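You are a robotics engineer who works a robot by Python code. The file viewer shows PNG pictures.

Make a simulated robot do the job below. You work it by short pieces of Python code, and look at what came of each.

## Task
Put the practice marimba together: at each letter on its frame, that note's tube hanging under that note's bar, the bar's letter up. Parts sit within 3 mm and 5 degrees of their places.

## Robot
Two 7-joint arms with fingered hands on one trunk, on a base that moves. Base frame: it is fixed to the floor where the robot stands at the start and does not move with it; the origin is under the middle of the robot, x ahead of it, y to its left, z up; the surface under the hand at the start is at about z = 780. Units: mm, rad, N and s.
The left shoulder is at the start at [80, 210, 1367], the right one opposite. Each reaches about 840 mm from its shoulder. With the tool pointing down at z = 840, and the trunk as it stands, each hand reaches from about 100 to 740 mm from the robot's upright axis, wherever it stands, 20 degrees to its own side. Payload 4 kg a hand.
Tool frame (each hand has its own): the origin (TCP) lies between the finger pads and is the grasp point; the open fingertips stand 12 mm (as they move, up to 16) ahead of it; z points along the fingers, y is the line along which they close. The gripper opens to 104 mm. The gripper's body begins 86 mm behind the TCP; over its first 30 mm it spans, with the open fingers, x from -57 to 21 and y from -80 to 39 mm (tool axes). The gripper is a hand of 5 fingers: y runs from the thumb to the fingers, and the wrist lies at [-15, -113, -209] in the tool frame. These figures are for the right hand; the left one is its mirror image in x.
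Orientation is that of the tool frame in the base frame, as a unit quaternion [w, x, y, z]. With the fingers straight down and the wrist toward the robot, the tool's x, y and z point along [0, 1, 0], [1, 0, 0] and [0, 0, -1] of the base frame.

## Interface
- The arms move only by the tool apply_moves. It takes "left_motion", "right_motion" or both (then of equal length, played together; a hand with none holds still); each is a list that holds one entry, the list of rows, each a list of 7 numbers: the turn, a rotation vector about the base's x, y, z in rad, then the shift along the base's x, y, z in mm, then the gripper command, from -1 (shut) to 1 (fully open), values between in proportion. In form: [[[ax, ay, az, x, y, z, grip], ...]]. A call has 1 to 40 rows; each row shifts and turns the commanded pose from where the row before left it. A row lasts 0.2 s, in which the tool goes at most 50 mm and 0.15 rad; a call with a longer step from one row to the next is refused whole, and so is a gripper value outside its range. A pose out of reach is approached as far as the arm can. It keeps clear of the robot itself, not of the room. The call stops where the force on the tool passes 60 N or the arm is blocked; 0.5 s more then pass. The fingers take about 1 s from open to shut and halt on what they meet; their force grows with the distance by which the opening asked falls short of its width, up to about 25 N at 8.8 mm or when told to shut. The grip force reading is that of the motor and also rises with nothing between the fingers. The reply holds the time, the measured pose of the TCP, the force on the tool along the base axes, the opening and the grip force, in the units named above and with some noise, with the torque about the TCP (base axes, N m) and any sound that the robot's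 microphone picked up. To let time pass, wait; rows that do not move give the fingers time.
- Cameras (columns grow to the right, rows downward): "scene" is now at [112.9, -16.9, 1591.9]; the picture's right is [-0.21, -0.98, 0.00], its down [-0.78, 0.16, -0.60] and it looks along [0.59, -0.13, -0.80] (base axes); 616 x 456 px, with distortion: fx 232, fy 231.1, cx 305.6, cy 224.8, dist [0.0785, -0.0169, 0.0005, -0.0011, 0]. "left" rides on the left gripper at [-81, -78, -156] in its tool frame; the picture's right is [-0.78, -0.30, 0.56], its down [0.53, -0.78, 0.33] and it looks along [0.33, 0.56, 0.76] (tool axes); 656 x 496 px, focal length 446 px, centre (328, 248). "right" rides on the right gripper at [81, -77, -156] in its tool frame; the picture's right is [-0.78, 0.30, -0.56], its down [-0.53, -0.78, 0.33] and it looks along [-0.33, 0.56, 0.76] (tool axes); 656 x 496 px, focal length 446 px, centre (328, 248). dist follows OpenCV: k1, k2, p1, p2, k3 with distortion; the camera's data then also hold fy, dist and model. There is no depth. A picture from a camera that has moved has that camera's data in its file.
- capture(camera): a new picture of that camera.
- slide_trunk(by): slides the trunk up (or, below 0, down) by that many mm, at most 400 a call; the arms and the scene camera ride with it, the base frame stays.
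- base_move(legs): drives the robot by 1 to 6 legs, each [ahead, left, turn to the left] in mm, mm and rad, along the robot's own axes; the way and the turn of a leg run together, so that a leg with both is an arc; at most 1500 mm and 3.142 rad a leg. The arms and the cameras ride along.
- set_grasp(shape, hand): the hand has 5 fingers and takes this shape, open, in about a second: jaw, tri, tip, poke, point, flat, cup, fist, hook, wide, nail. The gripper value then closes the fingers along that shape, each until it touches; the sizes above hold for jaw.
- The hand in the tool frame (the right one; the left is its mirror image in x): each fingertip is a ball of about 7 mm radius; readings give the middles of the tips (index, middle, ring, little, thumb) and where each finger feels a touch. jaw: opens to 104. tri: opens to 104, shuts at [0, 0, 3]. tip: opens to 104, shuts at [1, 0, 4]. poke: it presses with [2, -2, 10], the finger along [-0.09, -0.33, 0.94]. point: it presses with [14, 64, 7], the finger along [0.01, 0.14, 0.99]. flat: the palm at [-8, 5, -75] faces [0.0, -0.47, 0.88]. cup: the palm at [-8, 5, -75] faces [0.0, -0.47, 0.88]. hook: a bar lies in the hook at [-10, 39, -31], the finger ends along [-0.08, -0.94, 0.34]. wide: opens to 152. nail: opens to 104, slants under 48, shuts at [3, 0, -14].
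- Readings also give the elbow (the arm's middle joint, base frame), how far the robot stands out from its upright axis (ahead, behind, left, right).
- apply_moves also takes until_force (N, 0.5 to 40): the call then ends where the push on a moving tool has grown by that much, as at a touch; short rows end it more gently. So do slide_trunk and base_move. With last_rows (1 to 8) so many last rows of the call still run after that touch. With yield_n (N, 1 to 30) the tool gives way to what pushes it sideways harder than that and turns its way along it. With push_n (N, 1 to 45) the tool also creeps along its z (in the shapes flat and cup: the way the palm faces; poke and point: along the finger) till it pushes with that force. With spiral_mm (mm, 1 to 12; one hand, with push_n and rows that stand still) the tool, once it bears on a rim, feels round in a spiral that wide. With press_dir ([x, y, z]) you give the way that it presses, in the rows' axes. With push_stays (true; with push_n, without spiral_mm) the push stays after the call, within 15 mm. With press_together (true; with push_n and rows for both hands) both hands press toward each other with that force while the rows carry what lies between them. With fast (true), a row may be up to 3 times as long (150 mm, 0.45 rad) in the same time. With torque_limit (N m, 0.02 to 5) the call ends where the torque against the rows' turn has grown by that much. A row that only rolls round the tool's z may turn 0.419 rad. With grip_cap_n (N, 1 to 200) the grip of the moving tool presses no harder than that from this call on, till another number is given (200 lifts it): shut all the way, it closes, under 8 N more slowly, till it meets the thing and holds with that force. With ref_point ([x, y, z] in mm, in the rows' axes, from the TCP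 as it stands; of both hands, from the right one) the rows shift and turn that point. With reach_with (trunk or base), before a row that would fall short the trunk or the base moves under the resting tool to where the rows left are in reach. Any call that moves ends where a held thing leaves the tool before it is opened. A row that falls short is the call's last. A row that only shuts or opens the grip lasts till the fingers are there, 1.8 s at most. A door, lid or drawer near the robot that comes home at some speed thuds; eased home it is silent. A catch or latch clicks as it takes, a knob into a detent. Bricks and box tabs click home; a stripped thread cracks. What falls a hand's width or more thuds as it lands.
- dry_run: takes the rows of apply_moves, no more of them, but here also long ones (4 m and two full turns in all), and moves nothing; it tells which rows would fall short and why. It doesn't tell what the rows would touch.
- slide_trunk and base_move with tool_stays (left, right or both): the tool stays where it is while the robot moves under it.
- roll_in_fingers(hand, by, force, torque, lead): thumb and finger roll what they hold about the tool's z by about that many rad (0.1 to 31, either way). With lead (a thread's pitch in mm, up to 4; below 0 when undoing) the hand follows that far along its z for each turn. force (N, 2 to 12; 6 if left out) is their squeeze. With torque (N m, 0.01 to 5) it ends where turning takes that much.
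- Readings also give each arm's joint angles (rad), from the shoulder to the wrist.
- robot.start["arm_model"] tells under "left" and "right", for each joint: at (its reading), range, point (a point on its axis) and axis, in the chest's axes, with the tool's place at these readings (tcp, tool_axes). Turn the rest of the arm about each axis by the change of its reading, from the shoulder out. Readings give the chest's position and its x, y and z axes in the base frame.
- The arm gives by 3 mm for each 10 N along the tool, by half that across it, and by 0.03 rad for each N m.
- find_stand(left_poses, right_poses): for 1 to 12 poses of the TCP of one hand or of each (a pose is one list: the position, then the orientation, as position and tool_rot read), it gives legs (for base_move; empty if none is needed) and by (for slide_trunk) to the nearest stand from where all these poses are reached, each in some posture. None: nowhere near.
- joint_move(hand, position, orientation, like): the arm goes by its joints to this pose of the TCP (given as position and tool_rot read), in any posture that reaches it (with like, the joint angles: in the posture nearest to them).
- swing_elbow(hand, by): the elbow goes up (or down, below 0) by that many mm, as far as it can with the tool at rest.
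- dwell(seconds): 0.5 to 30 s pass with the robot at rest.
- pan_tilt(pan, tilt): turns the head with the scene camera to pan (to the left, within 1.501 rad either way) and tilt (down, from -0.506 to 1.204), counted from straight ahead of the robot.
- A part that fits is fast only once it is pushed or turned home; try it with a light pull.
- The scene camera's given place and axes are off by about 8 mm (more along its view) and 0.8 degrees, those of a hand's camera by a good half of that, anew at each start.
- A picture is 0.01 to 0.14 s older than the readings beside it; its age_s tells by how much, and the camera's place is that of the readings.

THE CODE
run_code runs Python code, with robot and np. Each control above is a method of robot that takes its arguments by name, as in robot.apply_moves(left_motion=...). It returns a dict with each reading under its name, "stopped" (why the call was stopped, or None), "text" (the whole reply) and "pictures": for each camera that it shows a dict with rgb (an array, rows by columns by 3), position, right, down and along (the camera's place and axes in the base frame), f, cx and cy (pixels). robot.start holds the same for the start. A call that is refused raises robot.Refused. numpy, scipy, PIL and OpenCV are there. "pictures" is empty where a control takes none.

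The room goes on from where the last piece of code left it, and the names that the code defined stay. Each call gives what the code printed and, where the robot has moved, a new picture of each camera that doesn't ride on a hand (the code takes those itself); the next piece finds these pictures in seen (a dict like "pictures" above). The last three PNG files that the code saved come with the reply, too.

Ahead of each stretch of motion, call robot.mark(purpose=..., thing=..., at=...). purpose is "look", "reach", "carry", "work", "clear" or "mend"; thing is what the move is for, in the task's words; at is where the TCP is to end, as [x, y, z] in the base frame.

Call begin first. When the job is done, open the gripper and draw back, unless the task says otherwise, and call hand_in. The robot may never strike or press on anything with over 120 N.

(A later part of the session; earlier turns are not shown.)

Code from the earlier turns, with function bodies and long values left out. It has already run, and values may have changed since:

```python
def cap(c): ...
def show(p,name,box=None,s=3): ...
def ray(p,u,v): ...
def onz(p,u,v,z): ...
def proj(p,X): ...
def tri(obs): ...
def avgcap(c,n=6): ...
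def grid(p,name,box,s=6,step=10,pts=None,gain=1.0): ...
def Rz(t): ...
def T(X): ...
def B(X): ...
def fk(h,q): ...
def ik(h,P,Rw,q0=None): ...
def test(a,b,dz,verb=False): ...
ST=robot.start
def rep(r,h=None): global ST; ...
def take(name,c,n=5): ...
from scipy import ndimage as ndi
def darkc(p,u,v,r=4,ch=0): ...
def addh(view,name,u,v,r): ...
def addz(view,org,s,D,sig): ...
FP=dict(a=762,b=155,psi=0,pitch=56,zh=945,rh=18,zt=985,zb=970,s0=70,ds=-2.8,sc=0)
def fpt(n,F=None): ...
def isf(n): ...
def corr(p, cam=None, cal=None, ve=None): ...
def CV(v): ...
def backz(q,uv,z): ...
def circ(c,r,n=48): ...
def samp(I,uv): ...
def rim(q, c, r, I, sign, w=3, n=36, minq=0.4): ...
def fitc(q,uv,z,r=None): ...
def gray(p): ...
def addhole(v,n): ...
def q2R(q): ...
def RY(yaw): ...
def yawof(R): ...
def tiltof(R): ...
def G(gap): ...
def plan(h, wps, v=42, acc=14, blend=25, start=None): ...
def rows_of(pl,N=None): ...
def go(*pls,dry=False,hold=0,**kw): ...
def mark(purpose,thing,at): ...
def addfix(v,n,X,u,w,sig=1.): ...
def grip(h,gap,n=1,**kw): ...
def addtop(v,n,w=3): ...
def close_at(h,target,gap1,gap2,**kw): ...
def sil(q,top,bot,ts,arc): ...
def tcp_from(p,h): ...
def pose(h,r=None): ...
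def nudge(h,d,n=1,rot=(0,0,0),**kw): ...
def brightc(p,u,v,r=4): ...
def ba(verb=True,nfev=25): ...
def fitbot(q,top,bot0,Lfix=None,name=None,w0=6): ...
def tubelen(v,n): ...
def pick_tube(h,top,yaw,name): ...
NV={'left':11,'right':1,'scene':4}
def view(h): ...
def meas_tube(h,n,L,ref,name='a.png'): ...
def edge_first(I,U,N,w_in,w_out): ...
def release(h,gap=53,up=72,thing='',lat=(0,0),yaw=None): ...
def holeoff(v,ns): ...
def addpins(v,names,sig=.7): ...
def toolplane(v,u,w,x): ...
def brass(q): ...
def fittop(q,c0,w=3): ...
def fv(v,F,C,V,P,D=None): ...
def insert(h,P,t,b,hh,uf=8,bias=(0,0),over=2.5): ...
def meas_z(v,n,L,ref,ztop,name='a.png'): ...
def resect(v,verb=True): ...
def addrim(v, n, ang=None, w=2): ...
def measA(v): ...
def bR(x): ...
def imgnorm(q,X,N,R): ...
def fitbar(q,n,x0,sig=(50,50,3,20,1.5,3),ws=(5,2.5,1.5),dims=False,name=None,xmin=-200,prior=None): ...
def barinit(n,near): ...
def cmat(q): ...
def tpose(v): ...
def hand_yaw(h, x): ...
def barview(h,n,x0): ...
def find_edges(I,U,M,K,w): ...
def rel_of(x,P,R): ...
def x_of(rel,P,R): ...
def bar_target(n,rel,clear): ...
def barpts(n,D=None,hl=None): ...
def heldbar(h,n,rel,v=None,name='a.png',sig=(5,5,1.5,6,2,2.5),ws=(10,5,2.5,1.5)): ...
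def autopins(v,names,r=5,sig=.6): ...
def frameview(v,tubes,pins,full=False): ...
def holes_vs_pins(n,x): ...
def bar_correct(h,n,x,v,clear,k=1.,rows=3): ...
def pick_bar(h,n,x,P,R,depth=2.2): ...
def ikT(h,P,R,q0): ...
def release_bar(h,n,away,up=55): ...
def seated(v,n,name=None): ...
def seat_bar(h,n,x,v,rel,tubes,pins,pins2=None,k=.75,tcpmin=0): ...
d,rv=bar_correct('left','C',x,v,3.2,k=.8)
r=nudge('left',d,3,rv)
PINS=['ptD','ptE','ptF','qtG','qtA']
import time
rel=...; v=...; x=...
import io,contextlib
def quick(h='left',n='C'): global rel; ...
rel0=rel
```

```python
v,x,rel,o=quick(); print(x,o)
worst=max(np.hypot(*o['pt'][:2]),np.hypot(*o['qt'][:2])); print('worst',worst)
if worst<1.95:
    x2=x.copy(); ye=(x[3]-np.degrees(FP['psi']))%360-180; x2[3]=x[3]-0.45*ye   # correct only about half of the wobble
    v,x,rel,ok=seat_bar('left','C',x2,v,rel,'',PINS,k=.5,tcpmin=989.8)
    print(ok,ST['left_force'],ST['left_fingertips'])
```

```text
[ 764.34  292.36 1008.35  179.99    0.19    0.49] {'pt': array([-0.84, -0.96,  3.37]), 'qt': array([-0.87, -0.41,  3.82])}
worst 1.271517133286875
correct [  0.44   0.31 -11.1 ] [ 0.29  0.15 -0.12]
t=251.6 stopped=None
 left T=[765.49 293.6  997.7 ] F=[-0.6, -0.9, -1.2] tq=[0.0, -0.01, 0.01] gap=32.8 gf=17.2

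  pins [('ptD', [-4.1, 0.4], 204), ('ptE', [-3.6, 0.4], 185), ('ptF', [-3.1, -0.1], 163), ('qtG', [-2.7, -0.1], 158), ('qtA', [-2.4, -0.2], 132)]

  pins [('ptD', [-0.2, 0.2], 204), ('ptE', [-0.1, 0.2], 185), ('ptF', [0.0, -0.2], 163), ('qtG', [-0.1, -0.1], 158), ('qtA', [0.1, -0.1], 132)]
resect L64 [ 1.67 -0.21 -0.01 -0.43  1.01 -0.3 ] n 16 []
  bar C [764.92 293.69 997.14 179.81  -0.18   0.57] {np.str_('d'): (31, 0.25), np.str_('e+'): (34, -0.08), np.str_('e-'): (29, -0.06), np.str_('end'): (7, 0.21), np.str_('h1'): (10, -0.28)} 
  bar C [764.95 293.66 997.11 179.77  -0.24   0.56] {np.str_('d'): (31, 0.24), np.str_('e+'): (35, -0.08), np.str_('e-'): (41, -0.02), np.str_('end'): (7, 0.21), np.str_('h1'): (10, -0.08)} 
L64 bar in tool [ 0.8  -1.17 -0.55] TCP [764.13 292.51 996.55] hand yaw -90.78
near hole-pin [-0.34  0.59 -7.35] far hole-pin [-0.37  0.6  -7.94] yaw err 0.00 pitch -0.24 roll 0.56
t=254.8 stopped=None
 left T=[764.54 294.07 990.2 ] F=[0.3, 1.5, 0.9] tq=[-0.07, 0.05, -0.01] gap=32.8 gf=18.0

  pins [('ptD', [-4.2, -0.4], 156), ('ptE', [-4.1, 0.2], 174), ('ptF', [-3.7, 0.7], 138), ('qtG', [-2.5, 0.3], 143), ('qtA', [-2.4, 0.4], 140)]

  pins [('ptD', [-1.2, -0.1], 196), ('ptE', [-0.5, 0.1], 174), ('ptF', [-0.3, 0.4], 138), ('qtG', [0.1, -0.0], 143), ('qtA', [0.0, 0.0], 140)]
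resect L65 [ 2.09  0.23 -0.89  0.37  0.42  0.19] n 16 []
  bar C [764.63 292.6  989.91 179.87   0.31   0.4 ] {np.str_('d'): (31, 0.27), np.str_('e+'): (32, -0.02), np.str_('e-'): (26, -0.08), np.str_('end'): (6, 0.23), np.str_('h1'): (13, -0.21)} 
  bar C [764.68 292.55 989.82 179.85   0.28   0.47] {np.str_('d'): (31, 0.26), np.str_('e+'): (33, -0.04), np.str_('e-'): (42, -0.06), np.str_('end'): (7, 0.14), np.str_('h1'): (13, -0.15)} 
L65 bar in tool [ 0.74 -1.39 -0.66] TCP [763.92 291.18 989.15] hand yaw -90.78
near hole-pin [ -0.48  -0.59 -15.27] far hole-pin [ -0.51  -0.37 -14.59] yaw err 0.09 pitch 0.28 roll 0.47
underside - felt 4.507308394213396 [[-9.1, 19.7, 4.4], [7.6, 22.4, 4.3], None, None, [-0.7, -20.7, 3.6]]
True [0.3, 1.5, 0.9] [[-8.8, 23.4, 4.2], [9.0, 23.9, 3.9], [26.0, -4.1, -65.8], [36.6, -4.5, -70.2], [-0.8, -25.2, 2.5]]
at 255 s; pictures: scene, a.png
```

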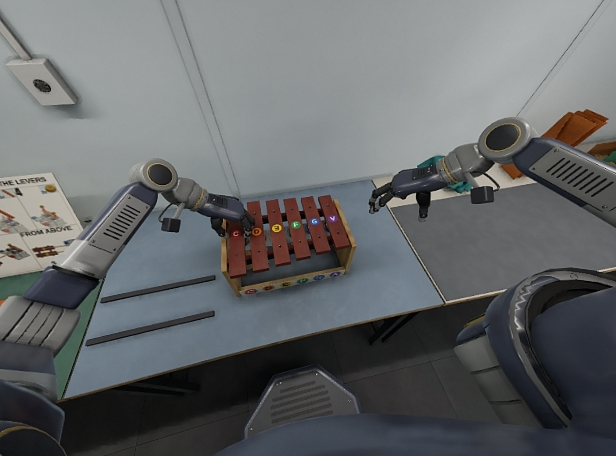

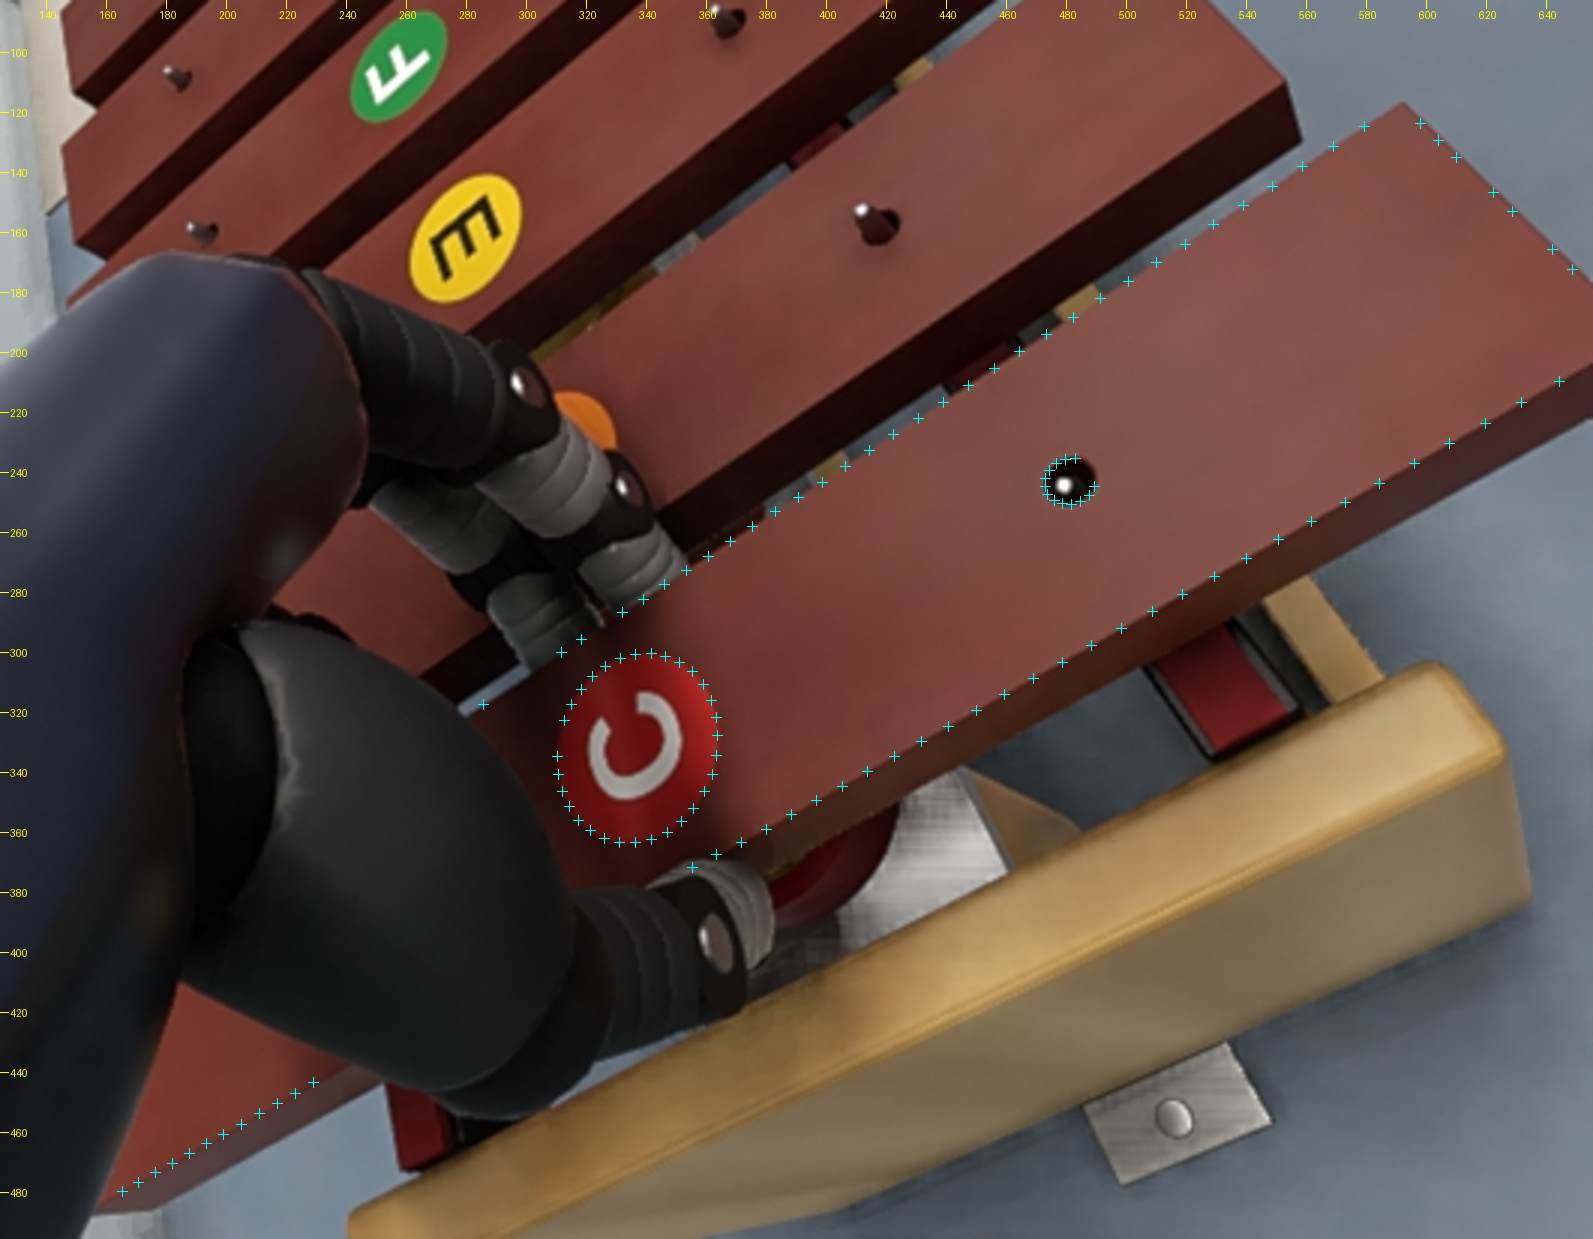

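```python
r=release_bar('left','C',+1,up=52)
v=view('left'); frameview(v,'',['ptC','ptD','ptE','ptF','qtG','qtA'])
for n in 'CDEFG':
    try: seated(v,n)
    except Exception as e: print(n,e)
q=CV(v)
grid(q,'b.png',(0,0,656,496),2,50,pts=[np.ravel(proj(q,fpt(k+n))) for k in ['pt','qt'] for n in 'CDEFGA'])
```

```text
t=259.9 stopped=None
 left T=[ 766.35  295.46 1041.7 ] F=[0.4, -1.2, -0.2] tq=[0.0, 0.03, 0.01] gap=55.5 gf=0.0
[]

  pins [('ptC', [-4.5, -0.8], 202), ('ptD', [-4.1, -0.8], 199), ('ptE', [-4.0, -0.6], 182), ('ptF', [-3.6, -0.1], 156), ('qtG', [-2.6, -0.3], 135), ('qtA', [-2.4, -0.5], 154)]

  pins [('ptC', [-0.5, -0.3], 211), ('ptD', [-0.3, -0.1], 199), ('ptE', [-0.4, -0.1], 182), ('ptF', [-0.3, 0.3], 156), ('qtG', [0.1, 0.0], 135), ('qtA', [0.2, -0.2], 154)]
resect L66 [ 1.92  0.42 -0.65 -0.13  1.02  0.27] n 18 []
  bar C [764.88 293.21 982.83 179.97   0.05   0.88] {np.str_('d'): (32, 0.16), np.str_('e+'): (45, -0.04), np.str_('e-'): (39, -0.06), np.str_('end'): (9, 0.09), np.str_('end2'): (6, 0.01), np.str_('h1'): (9, -0.64)} 
C centre off [-0.36  0.3 ] underside - felt -2.48 yaw 0.20 pitch 0.05 roll 0.88
  bar D [764.2  236.28 984.4  179.52  -0.42   0.22] {np.str_('d'): (26, 0.28), np.str_('e+'): (39, -0.02), np.str_('e-'): (45, -0.03), np.str_('end'): (11, -0.04), np.str_('h1'): (13, -0.21), np.str_('h2'): (8, -0.03)} 
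D centre off [-0.82 -0.69] underside - felt -0.91 yaw -0.24 pitch -0.42 roll 0.22
  bar E [764.16 180.16 984.22 179.05  -0.85   0.96] {np.str_('d'): (32, 0.05), np.str_('e+'): (17, 0.15), np.str_('e-'): (38, -0.05), np.str_('end'): (11, -0.05), np.str_('end2'): (1, 0.58), np.str_('h1'): (14, -0.15), np.str_('h2'): (1, 0.81)} 
E centre off [-0.63 -0.88] underside - felt -1.09 yaw -0.71 pitch -0.85 roll 0.96
  bar F [764.31 125.09 984.95 179.43  -0.27   0.65] {np.str_('d'): (32, -0.05), np.str_('e+'): (42, 0.04), np.str_('e-'): (35, -0.09), np.str_('end'): (11, -0.08), np.str_('h1'): (14, -0.04)} 
F centre off [-0.24 -0.01] underside - felt -0.36 yaw -0.34 pitch -0.27 roll 0.65
  bar G [764.98  67.26 983.39 179.28  -0.37   1.04] {np.str_('d'): (32, -0.18), np.str_('e+'): (48, 0.03), np.str_('e-'): (46, -0.05), np.str_('end'): (6, 0.14), np.str_('end2'): (4, 0.13), np.str_('h1'): (15, 0.04), np.str_('h2'): (11, 0.06)} 
G centre off [ 0.66 -1.9 ] underside - felt -1.93 yaw -0.48 pitch -0.37 roll 1.04
at 261 s; pictures: scene, b.png
```

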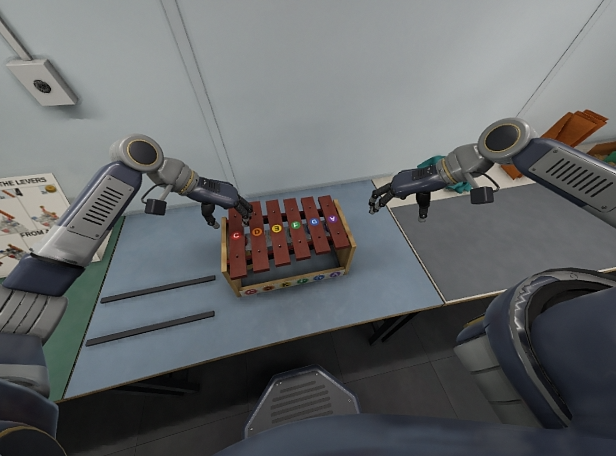

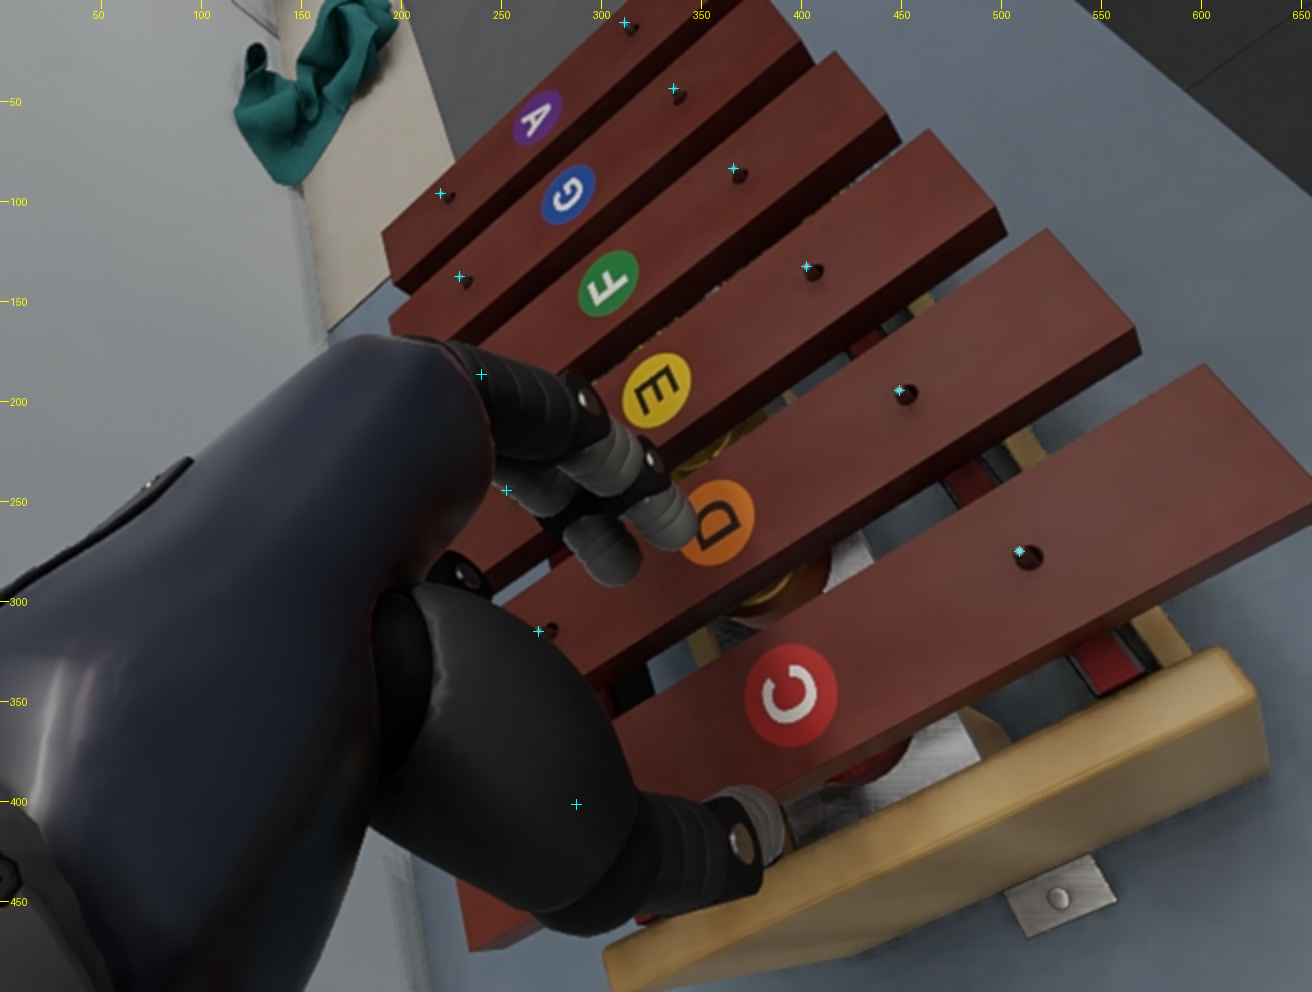

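```python
end=np.array([690,480,1080.])
pl=plan('left',[([755,325,1072],None,G(70)),(end,-70,1.0)],v=40,acc=12,blend=25)
d=go(pl,dry=True)
if 'every row is in reach' in d['text']:
    mark('clear','C bar',end)
    r=go(pl,hold=1)
    v=view('left'); q=CV(v)
    grid(q,'a.png',(0,0,656,496),2,50,pts=[np.ravel(proj(q,fpt(k+n))) for k in ['pt','qt'] for n in 'CDEFGA'][:0] or None)
    v2=view('right'); grid(CV(v2),'b.png',(0,0,656,496),2,50)
    s=take('Sfin','scene',8)
    from PIL import Image
    Image.fromarray(np.clip(s['rgb'],0,255).astype('uint8')).crop((205,180,375,310)).resize((1360,1040),Image.LANCZOS).save('c.png')
```

```text
every row is in reach
left fingertips at the last pose, as now bent (base frame): [[808.0, 152.0, 1076.0], [825.0, 151.0, 1077.0], [844.0, 193.0, 1136.0], [855.0, 194.0, 1142.0], [820.0, 223.0, 1077.0]]
t=265.2 stopped=None
 left T=[ 686.64  482.3  1082.4 ] F=[-0.2, 0.0, 0.5] tq=[0.0, 0.0, 0.0] gap=97.2 gf=0.0
   left yaw -69.92 tilt [-0.12, -0.41] q [1.215, 1.031, -1.023, 1.676, 1.564, -1.707, -0.871]
   ["left joints allow a turn about the tool's z of: [2.443, -3.316]"]
at 269 s; pictures: scene, a.png, b.png, c.png
```

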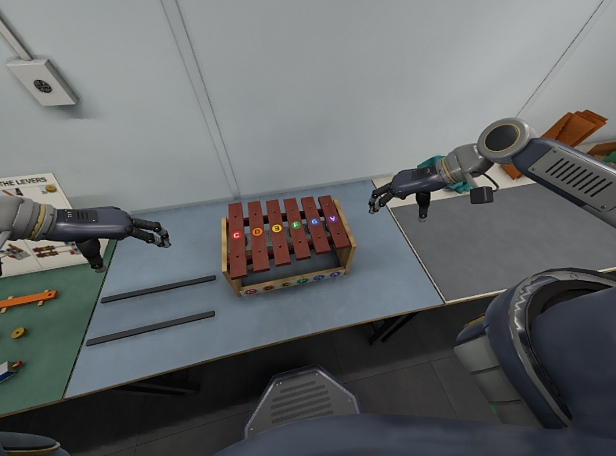

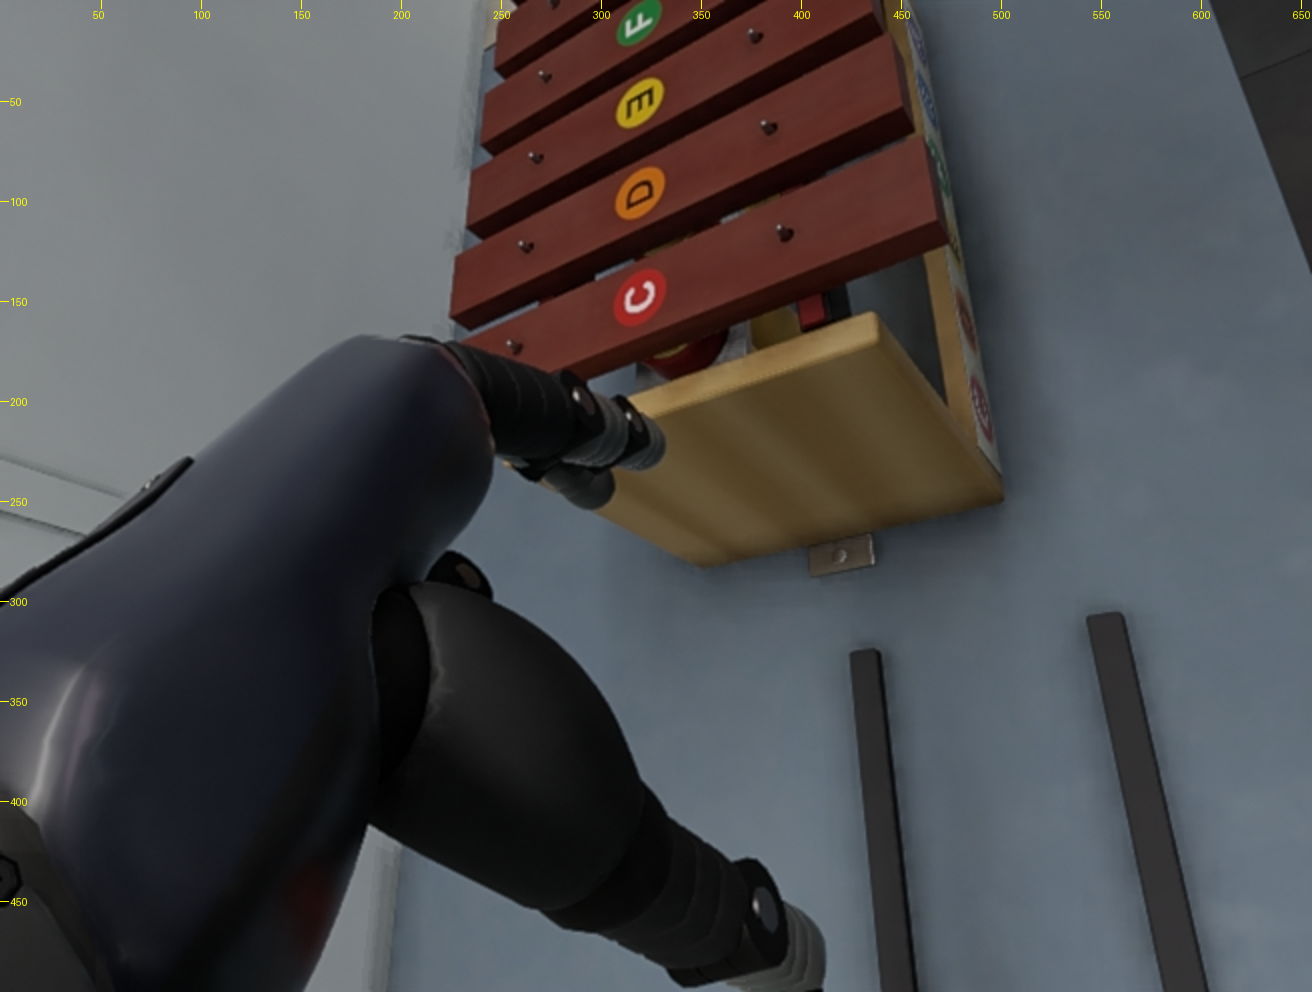

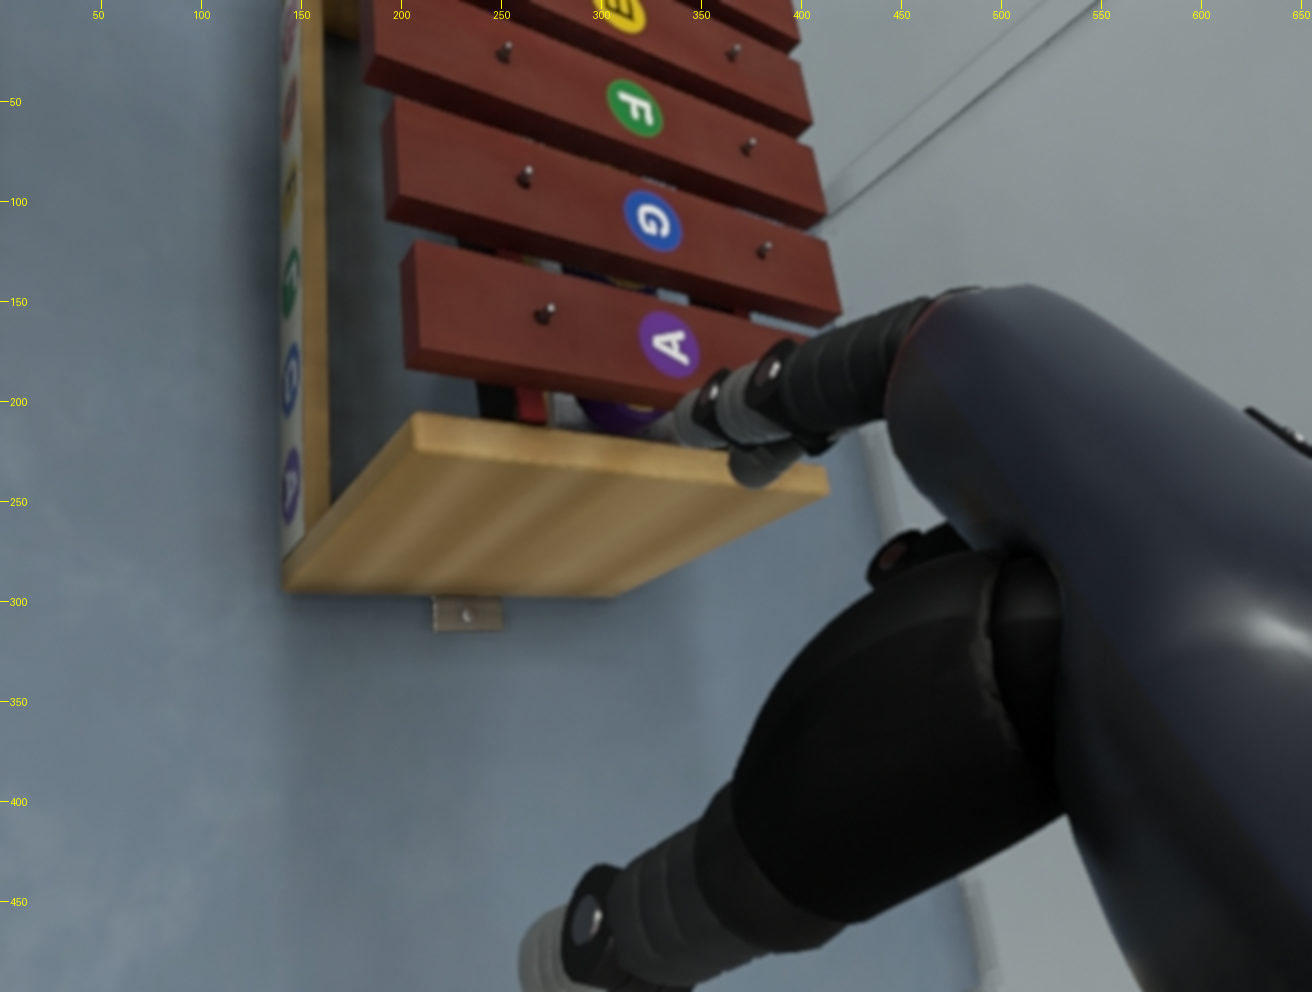

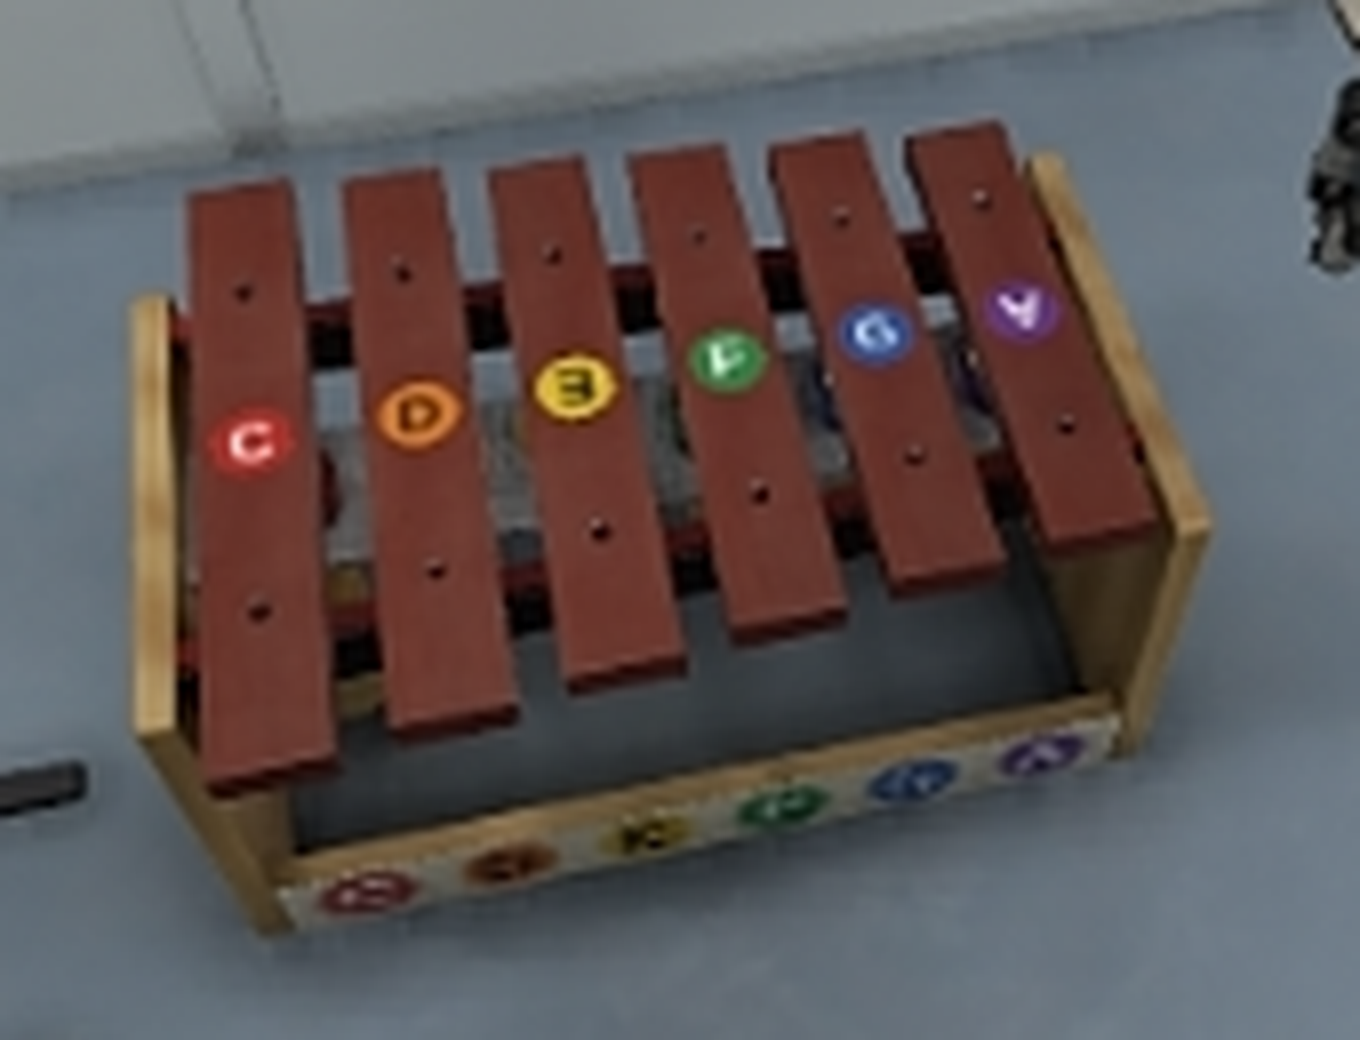

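```python
frameview(v,'',['ptC','ptD','ptE','qtC','qtD','qtE','qtF'])
for n in 'CDE': seated(v,n)
frameview(v2,'',['ptA','ptG','ptF','qtG','qtF','qtE'])
for n in 'FGA': seated(v2,n)
```

```text
pins [('ptC', [-1.5, -0.2], 150), ('ptD', [-1.9, -0.1], 147), ('ptE', [-1.1, -0.5], 140), ('qtC', [-1.4, 0.1], 152), ('qtD', [-1.2, -0.7], 148), ('qtE', [-1.4, -0.0], 149), ('qtF', [-1.2, -0.3], 145)]

  pins [('ptC', [-0.0, 0.1], 150), ('ptD', [-0.4, 0.1], 147), ('ptE', [0.2, -0.3], 140), ('qtC', [-0.0, 0.3], 152), ('qtD', [0.1, -0.5], 148), ('qtE', [-0.1, 0.2], 149), ('qtF', [0.0, -0.1], 145)]
resect L67 [ 0.83  0.03  0.1  -0.33  0.85  0.26] n 20 []
  bar C [764.7  293.93 984.36 179.81  -0.15   0.65] {np.str_('d'): (32, -0.04), np.str_('e+'): (57, 0.06), np.str_('e-'): (41, -0.1), np.str_('end'): (6, 0.22), np.str_('h1'): (13, 0.06), np.str_('h2'): (12, 0.07)} 
C centre off [-0.55  1.02] underside - felt -0.95 yaw 0.05 pitch -0.15 roll 0.65
  bar D [763.41 237.95 985.93 179.19  -0.5    0.72] {np.str_('d'): (32, 0.1), np.str_('e+'): (58, -0.0), np.str_('e-'): (59, -0.04), np.str_('end'): (11, -0.1), np.str_('end2'): (11, 0.05), np.str_('h1'): (13, 0.05), np.str_('h2'): (10, 0.04)} 
D centre off [-1.6   0.97] underside - felt 0.62 yaw -0.58 pitch -0.50 roll 0.72
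  bar E [763.8  181.18 985.13 179.36  -0.31   0.9 ] {np.str_('d'): (32, -0.03), np.str_('e+'): (43, 0.04), np.str_('e-'): (56, -0.05), np.str_('end2'): (11, 0.0), np.str_('h1'): (14, 0.17), np.str_('h2'): (10, 0.02)} 
E centre off [-0.98  0.14] underside - felt -0.19 yaw -0.40 pitch -0.31 roll 0.90

  pins [('ptA', [1.8, 0.2], 144), ('ptG', [1.8, 0.1], 141)]

  pins [('ptA', [0.1, 0.0], 144), ('ptG', [0.1, -0.0], 141)]
resect R41 [-0.89 -0.05 -0.09  0.06 -0.82 -0.22] n 10 []
  bar F [762.05 120.59 987.42 180.69  -0.79  -0.96] {np.str_('d'): (32, -0.12), np.str_('e+'): (53, -0.06), np.str_('e-'): (41, 0.06), np.str_('end'): (5, -0.12), np.str_('end2'): (11, 0.05), np.str_('h1'): (14, 0.2), np.str_('h2'): (11, 0.2)} 
F centre off [-2.5  -4.51] underside - felt 2.11 yaw 0.93 pitch -0.79 roll -0.96
  bar G [763.74  67.16 985.55 180.52  -0.73  -1.58] {np.str_('d'): (32, -0.12), np.str_('e+'): (51, -0.05), np.str_('e-'): (46, 0.09), np.str_('end'): (11, 0.04), np.str_('end2'): (11, 0.09), np.str_('h1'): (13, 0.25), np.str_('h2'): (11, 0.28)} 
G centre off [-0.58 -2.  ] underside - felt 0.24 yaw 0.76 pitch -0.73 roll -1.58
  bar A [762.07  11.12 986.   180.04  -0.37  -0.5 ] {np.str_('d'): (32, -0.25), np.str_('e+'): (25, -0.05), np.str_('e-'): (43, 0.11), np.str_('end'): (11, -0.0), np.str_('h1'): (13, 0.16)} 
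A centre off [-2.02 -2.11] underside - felt 0.69 yaw 0.28 pitch -0.37 roll -0.50
at 269 s; pictures: none, as the robot has not moved
```

```python
from scipy.optimize import least_squares
def tips(q,keys,w=4):
    g=np.asarray(q['rgb'],float)[:,:,1:].mean(2); out={}
    for k in keys:
        u,vv=np.ravel(proj(q,fpt(k))); i,j=int(round(vv)),int(round(u))
        if i-w<0 or j-w<0: continue
        p=ndi.gaussian_filter(g,.6)[i-w:i+w+1,j-w:j+w+1]; a,b=np.unravel_index(p.argmax(),p.shape)
        m=np.clip(p-(p.max()+np.median(p))/2,0,None); yy,xx=np.mgrid[-w:w+1,-w:w+1]
        c=np.array([j+(m*xx).sum()/m.sum(),i+(m*yy).sum()/m.sum()]); out[k]=c
        print(k,np.round(c-[u,vv],2),round(p.max()),round(np.median(p)))
    return out
tp=tips(CV(v2),['ptA','ptG','ptF','qtG','qtF','qtE'])
# bars fitted with their height held at that of the felt (one far view can't give depth)
for vw,ns in ((v2,'FGA'),('L66','FGA')):
    for n in ns:
        x0=np.r_[fpt('h'+n)[:2],FP['zb']+14.2,180+np.degrees(FP['psi']),0,0]
        with contextlib.redirect_stdout(io.StringIO()):
            xx=fitbar(CV(vw),n,x0,sig=(5,5,.02,4,1,1),ws=(6,3,1.5),name=None)
        print(vw,n,np.round(xx-x0,2))
q=CV(v2); grid(q,'b.png',(170,0,440,230),5,20)
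```

```text
ptA [ 0.04 -0.02] 130 46
ptG [ 0.07 -0.05] 127 46
ptF [ 0.01 -0.15] 102 46
qtG [ 0.13 -0.21] 97 49
qtF [ 0.37 -0.43] 105 50
qtE [-0.17 -0.34] 95 53
R41 F [-0.33 -1.19  0.    0.15 -0.09 -1.55]
R41 G [ 0.12 -1.06  0.    0.48 -0.42 -1.87]
R41 A [-0.85 -1.09  0.   -0.16  0.34 -1.22]
L66 F [-0.19 -0.5   0.   -0.56 -0.47  0.72]
L66 G [ 0.4  -0.36 -0.   -1.05 -0.77  0.8 ]
L66 A [-0.91  0.06 -0.   -0.9  -0.64  0.14]
at 269 s; pictures: b.png
```

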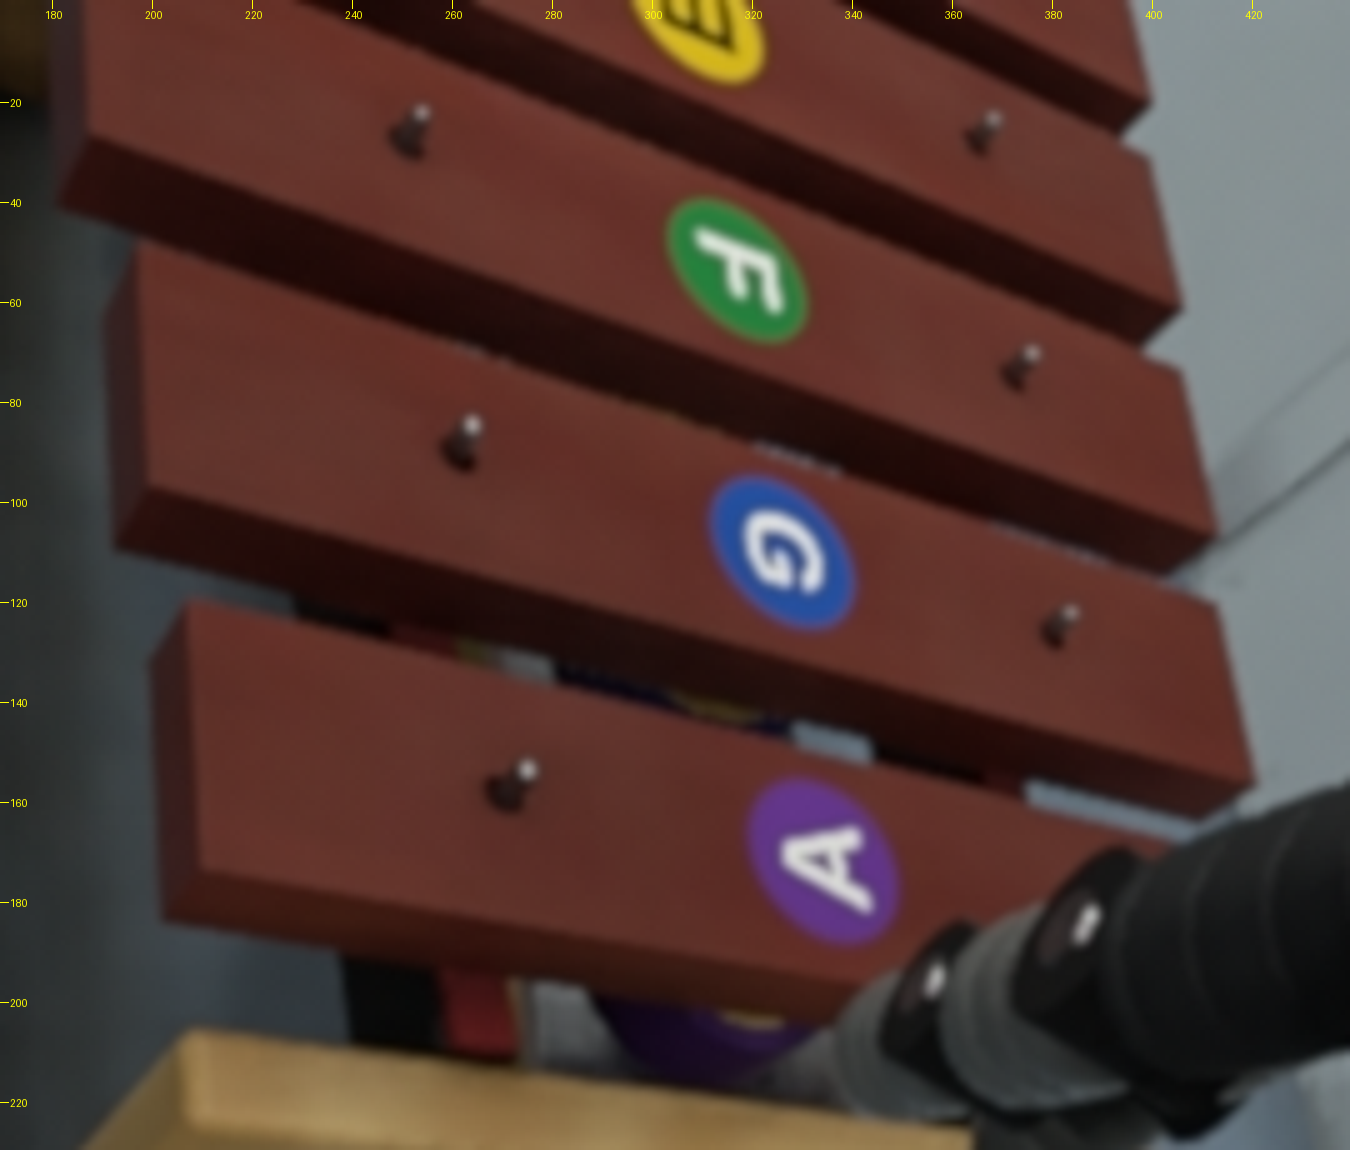

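Request:
hand_in()

```text
Handed in.
```

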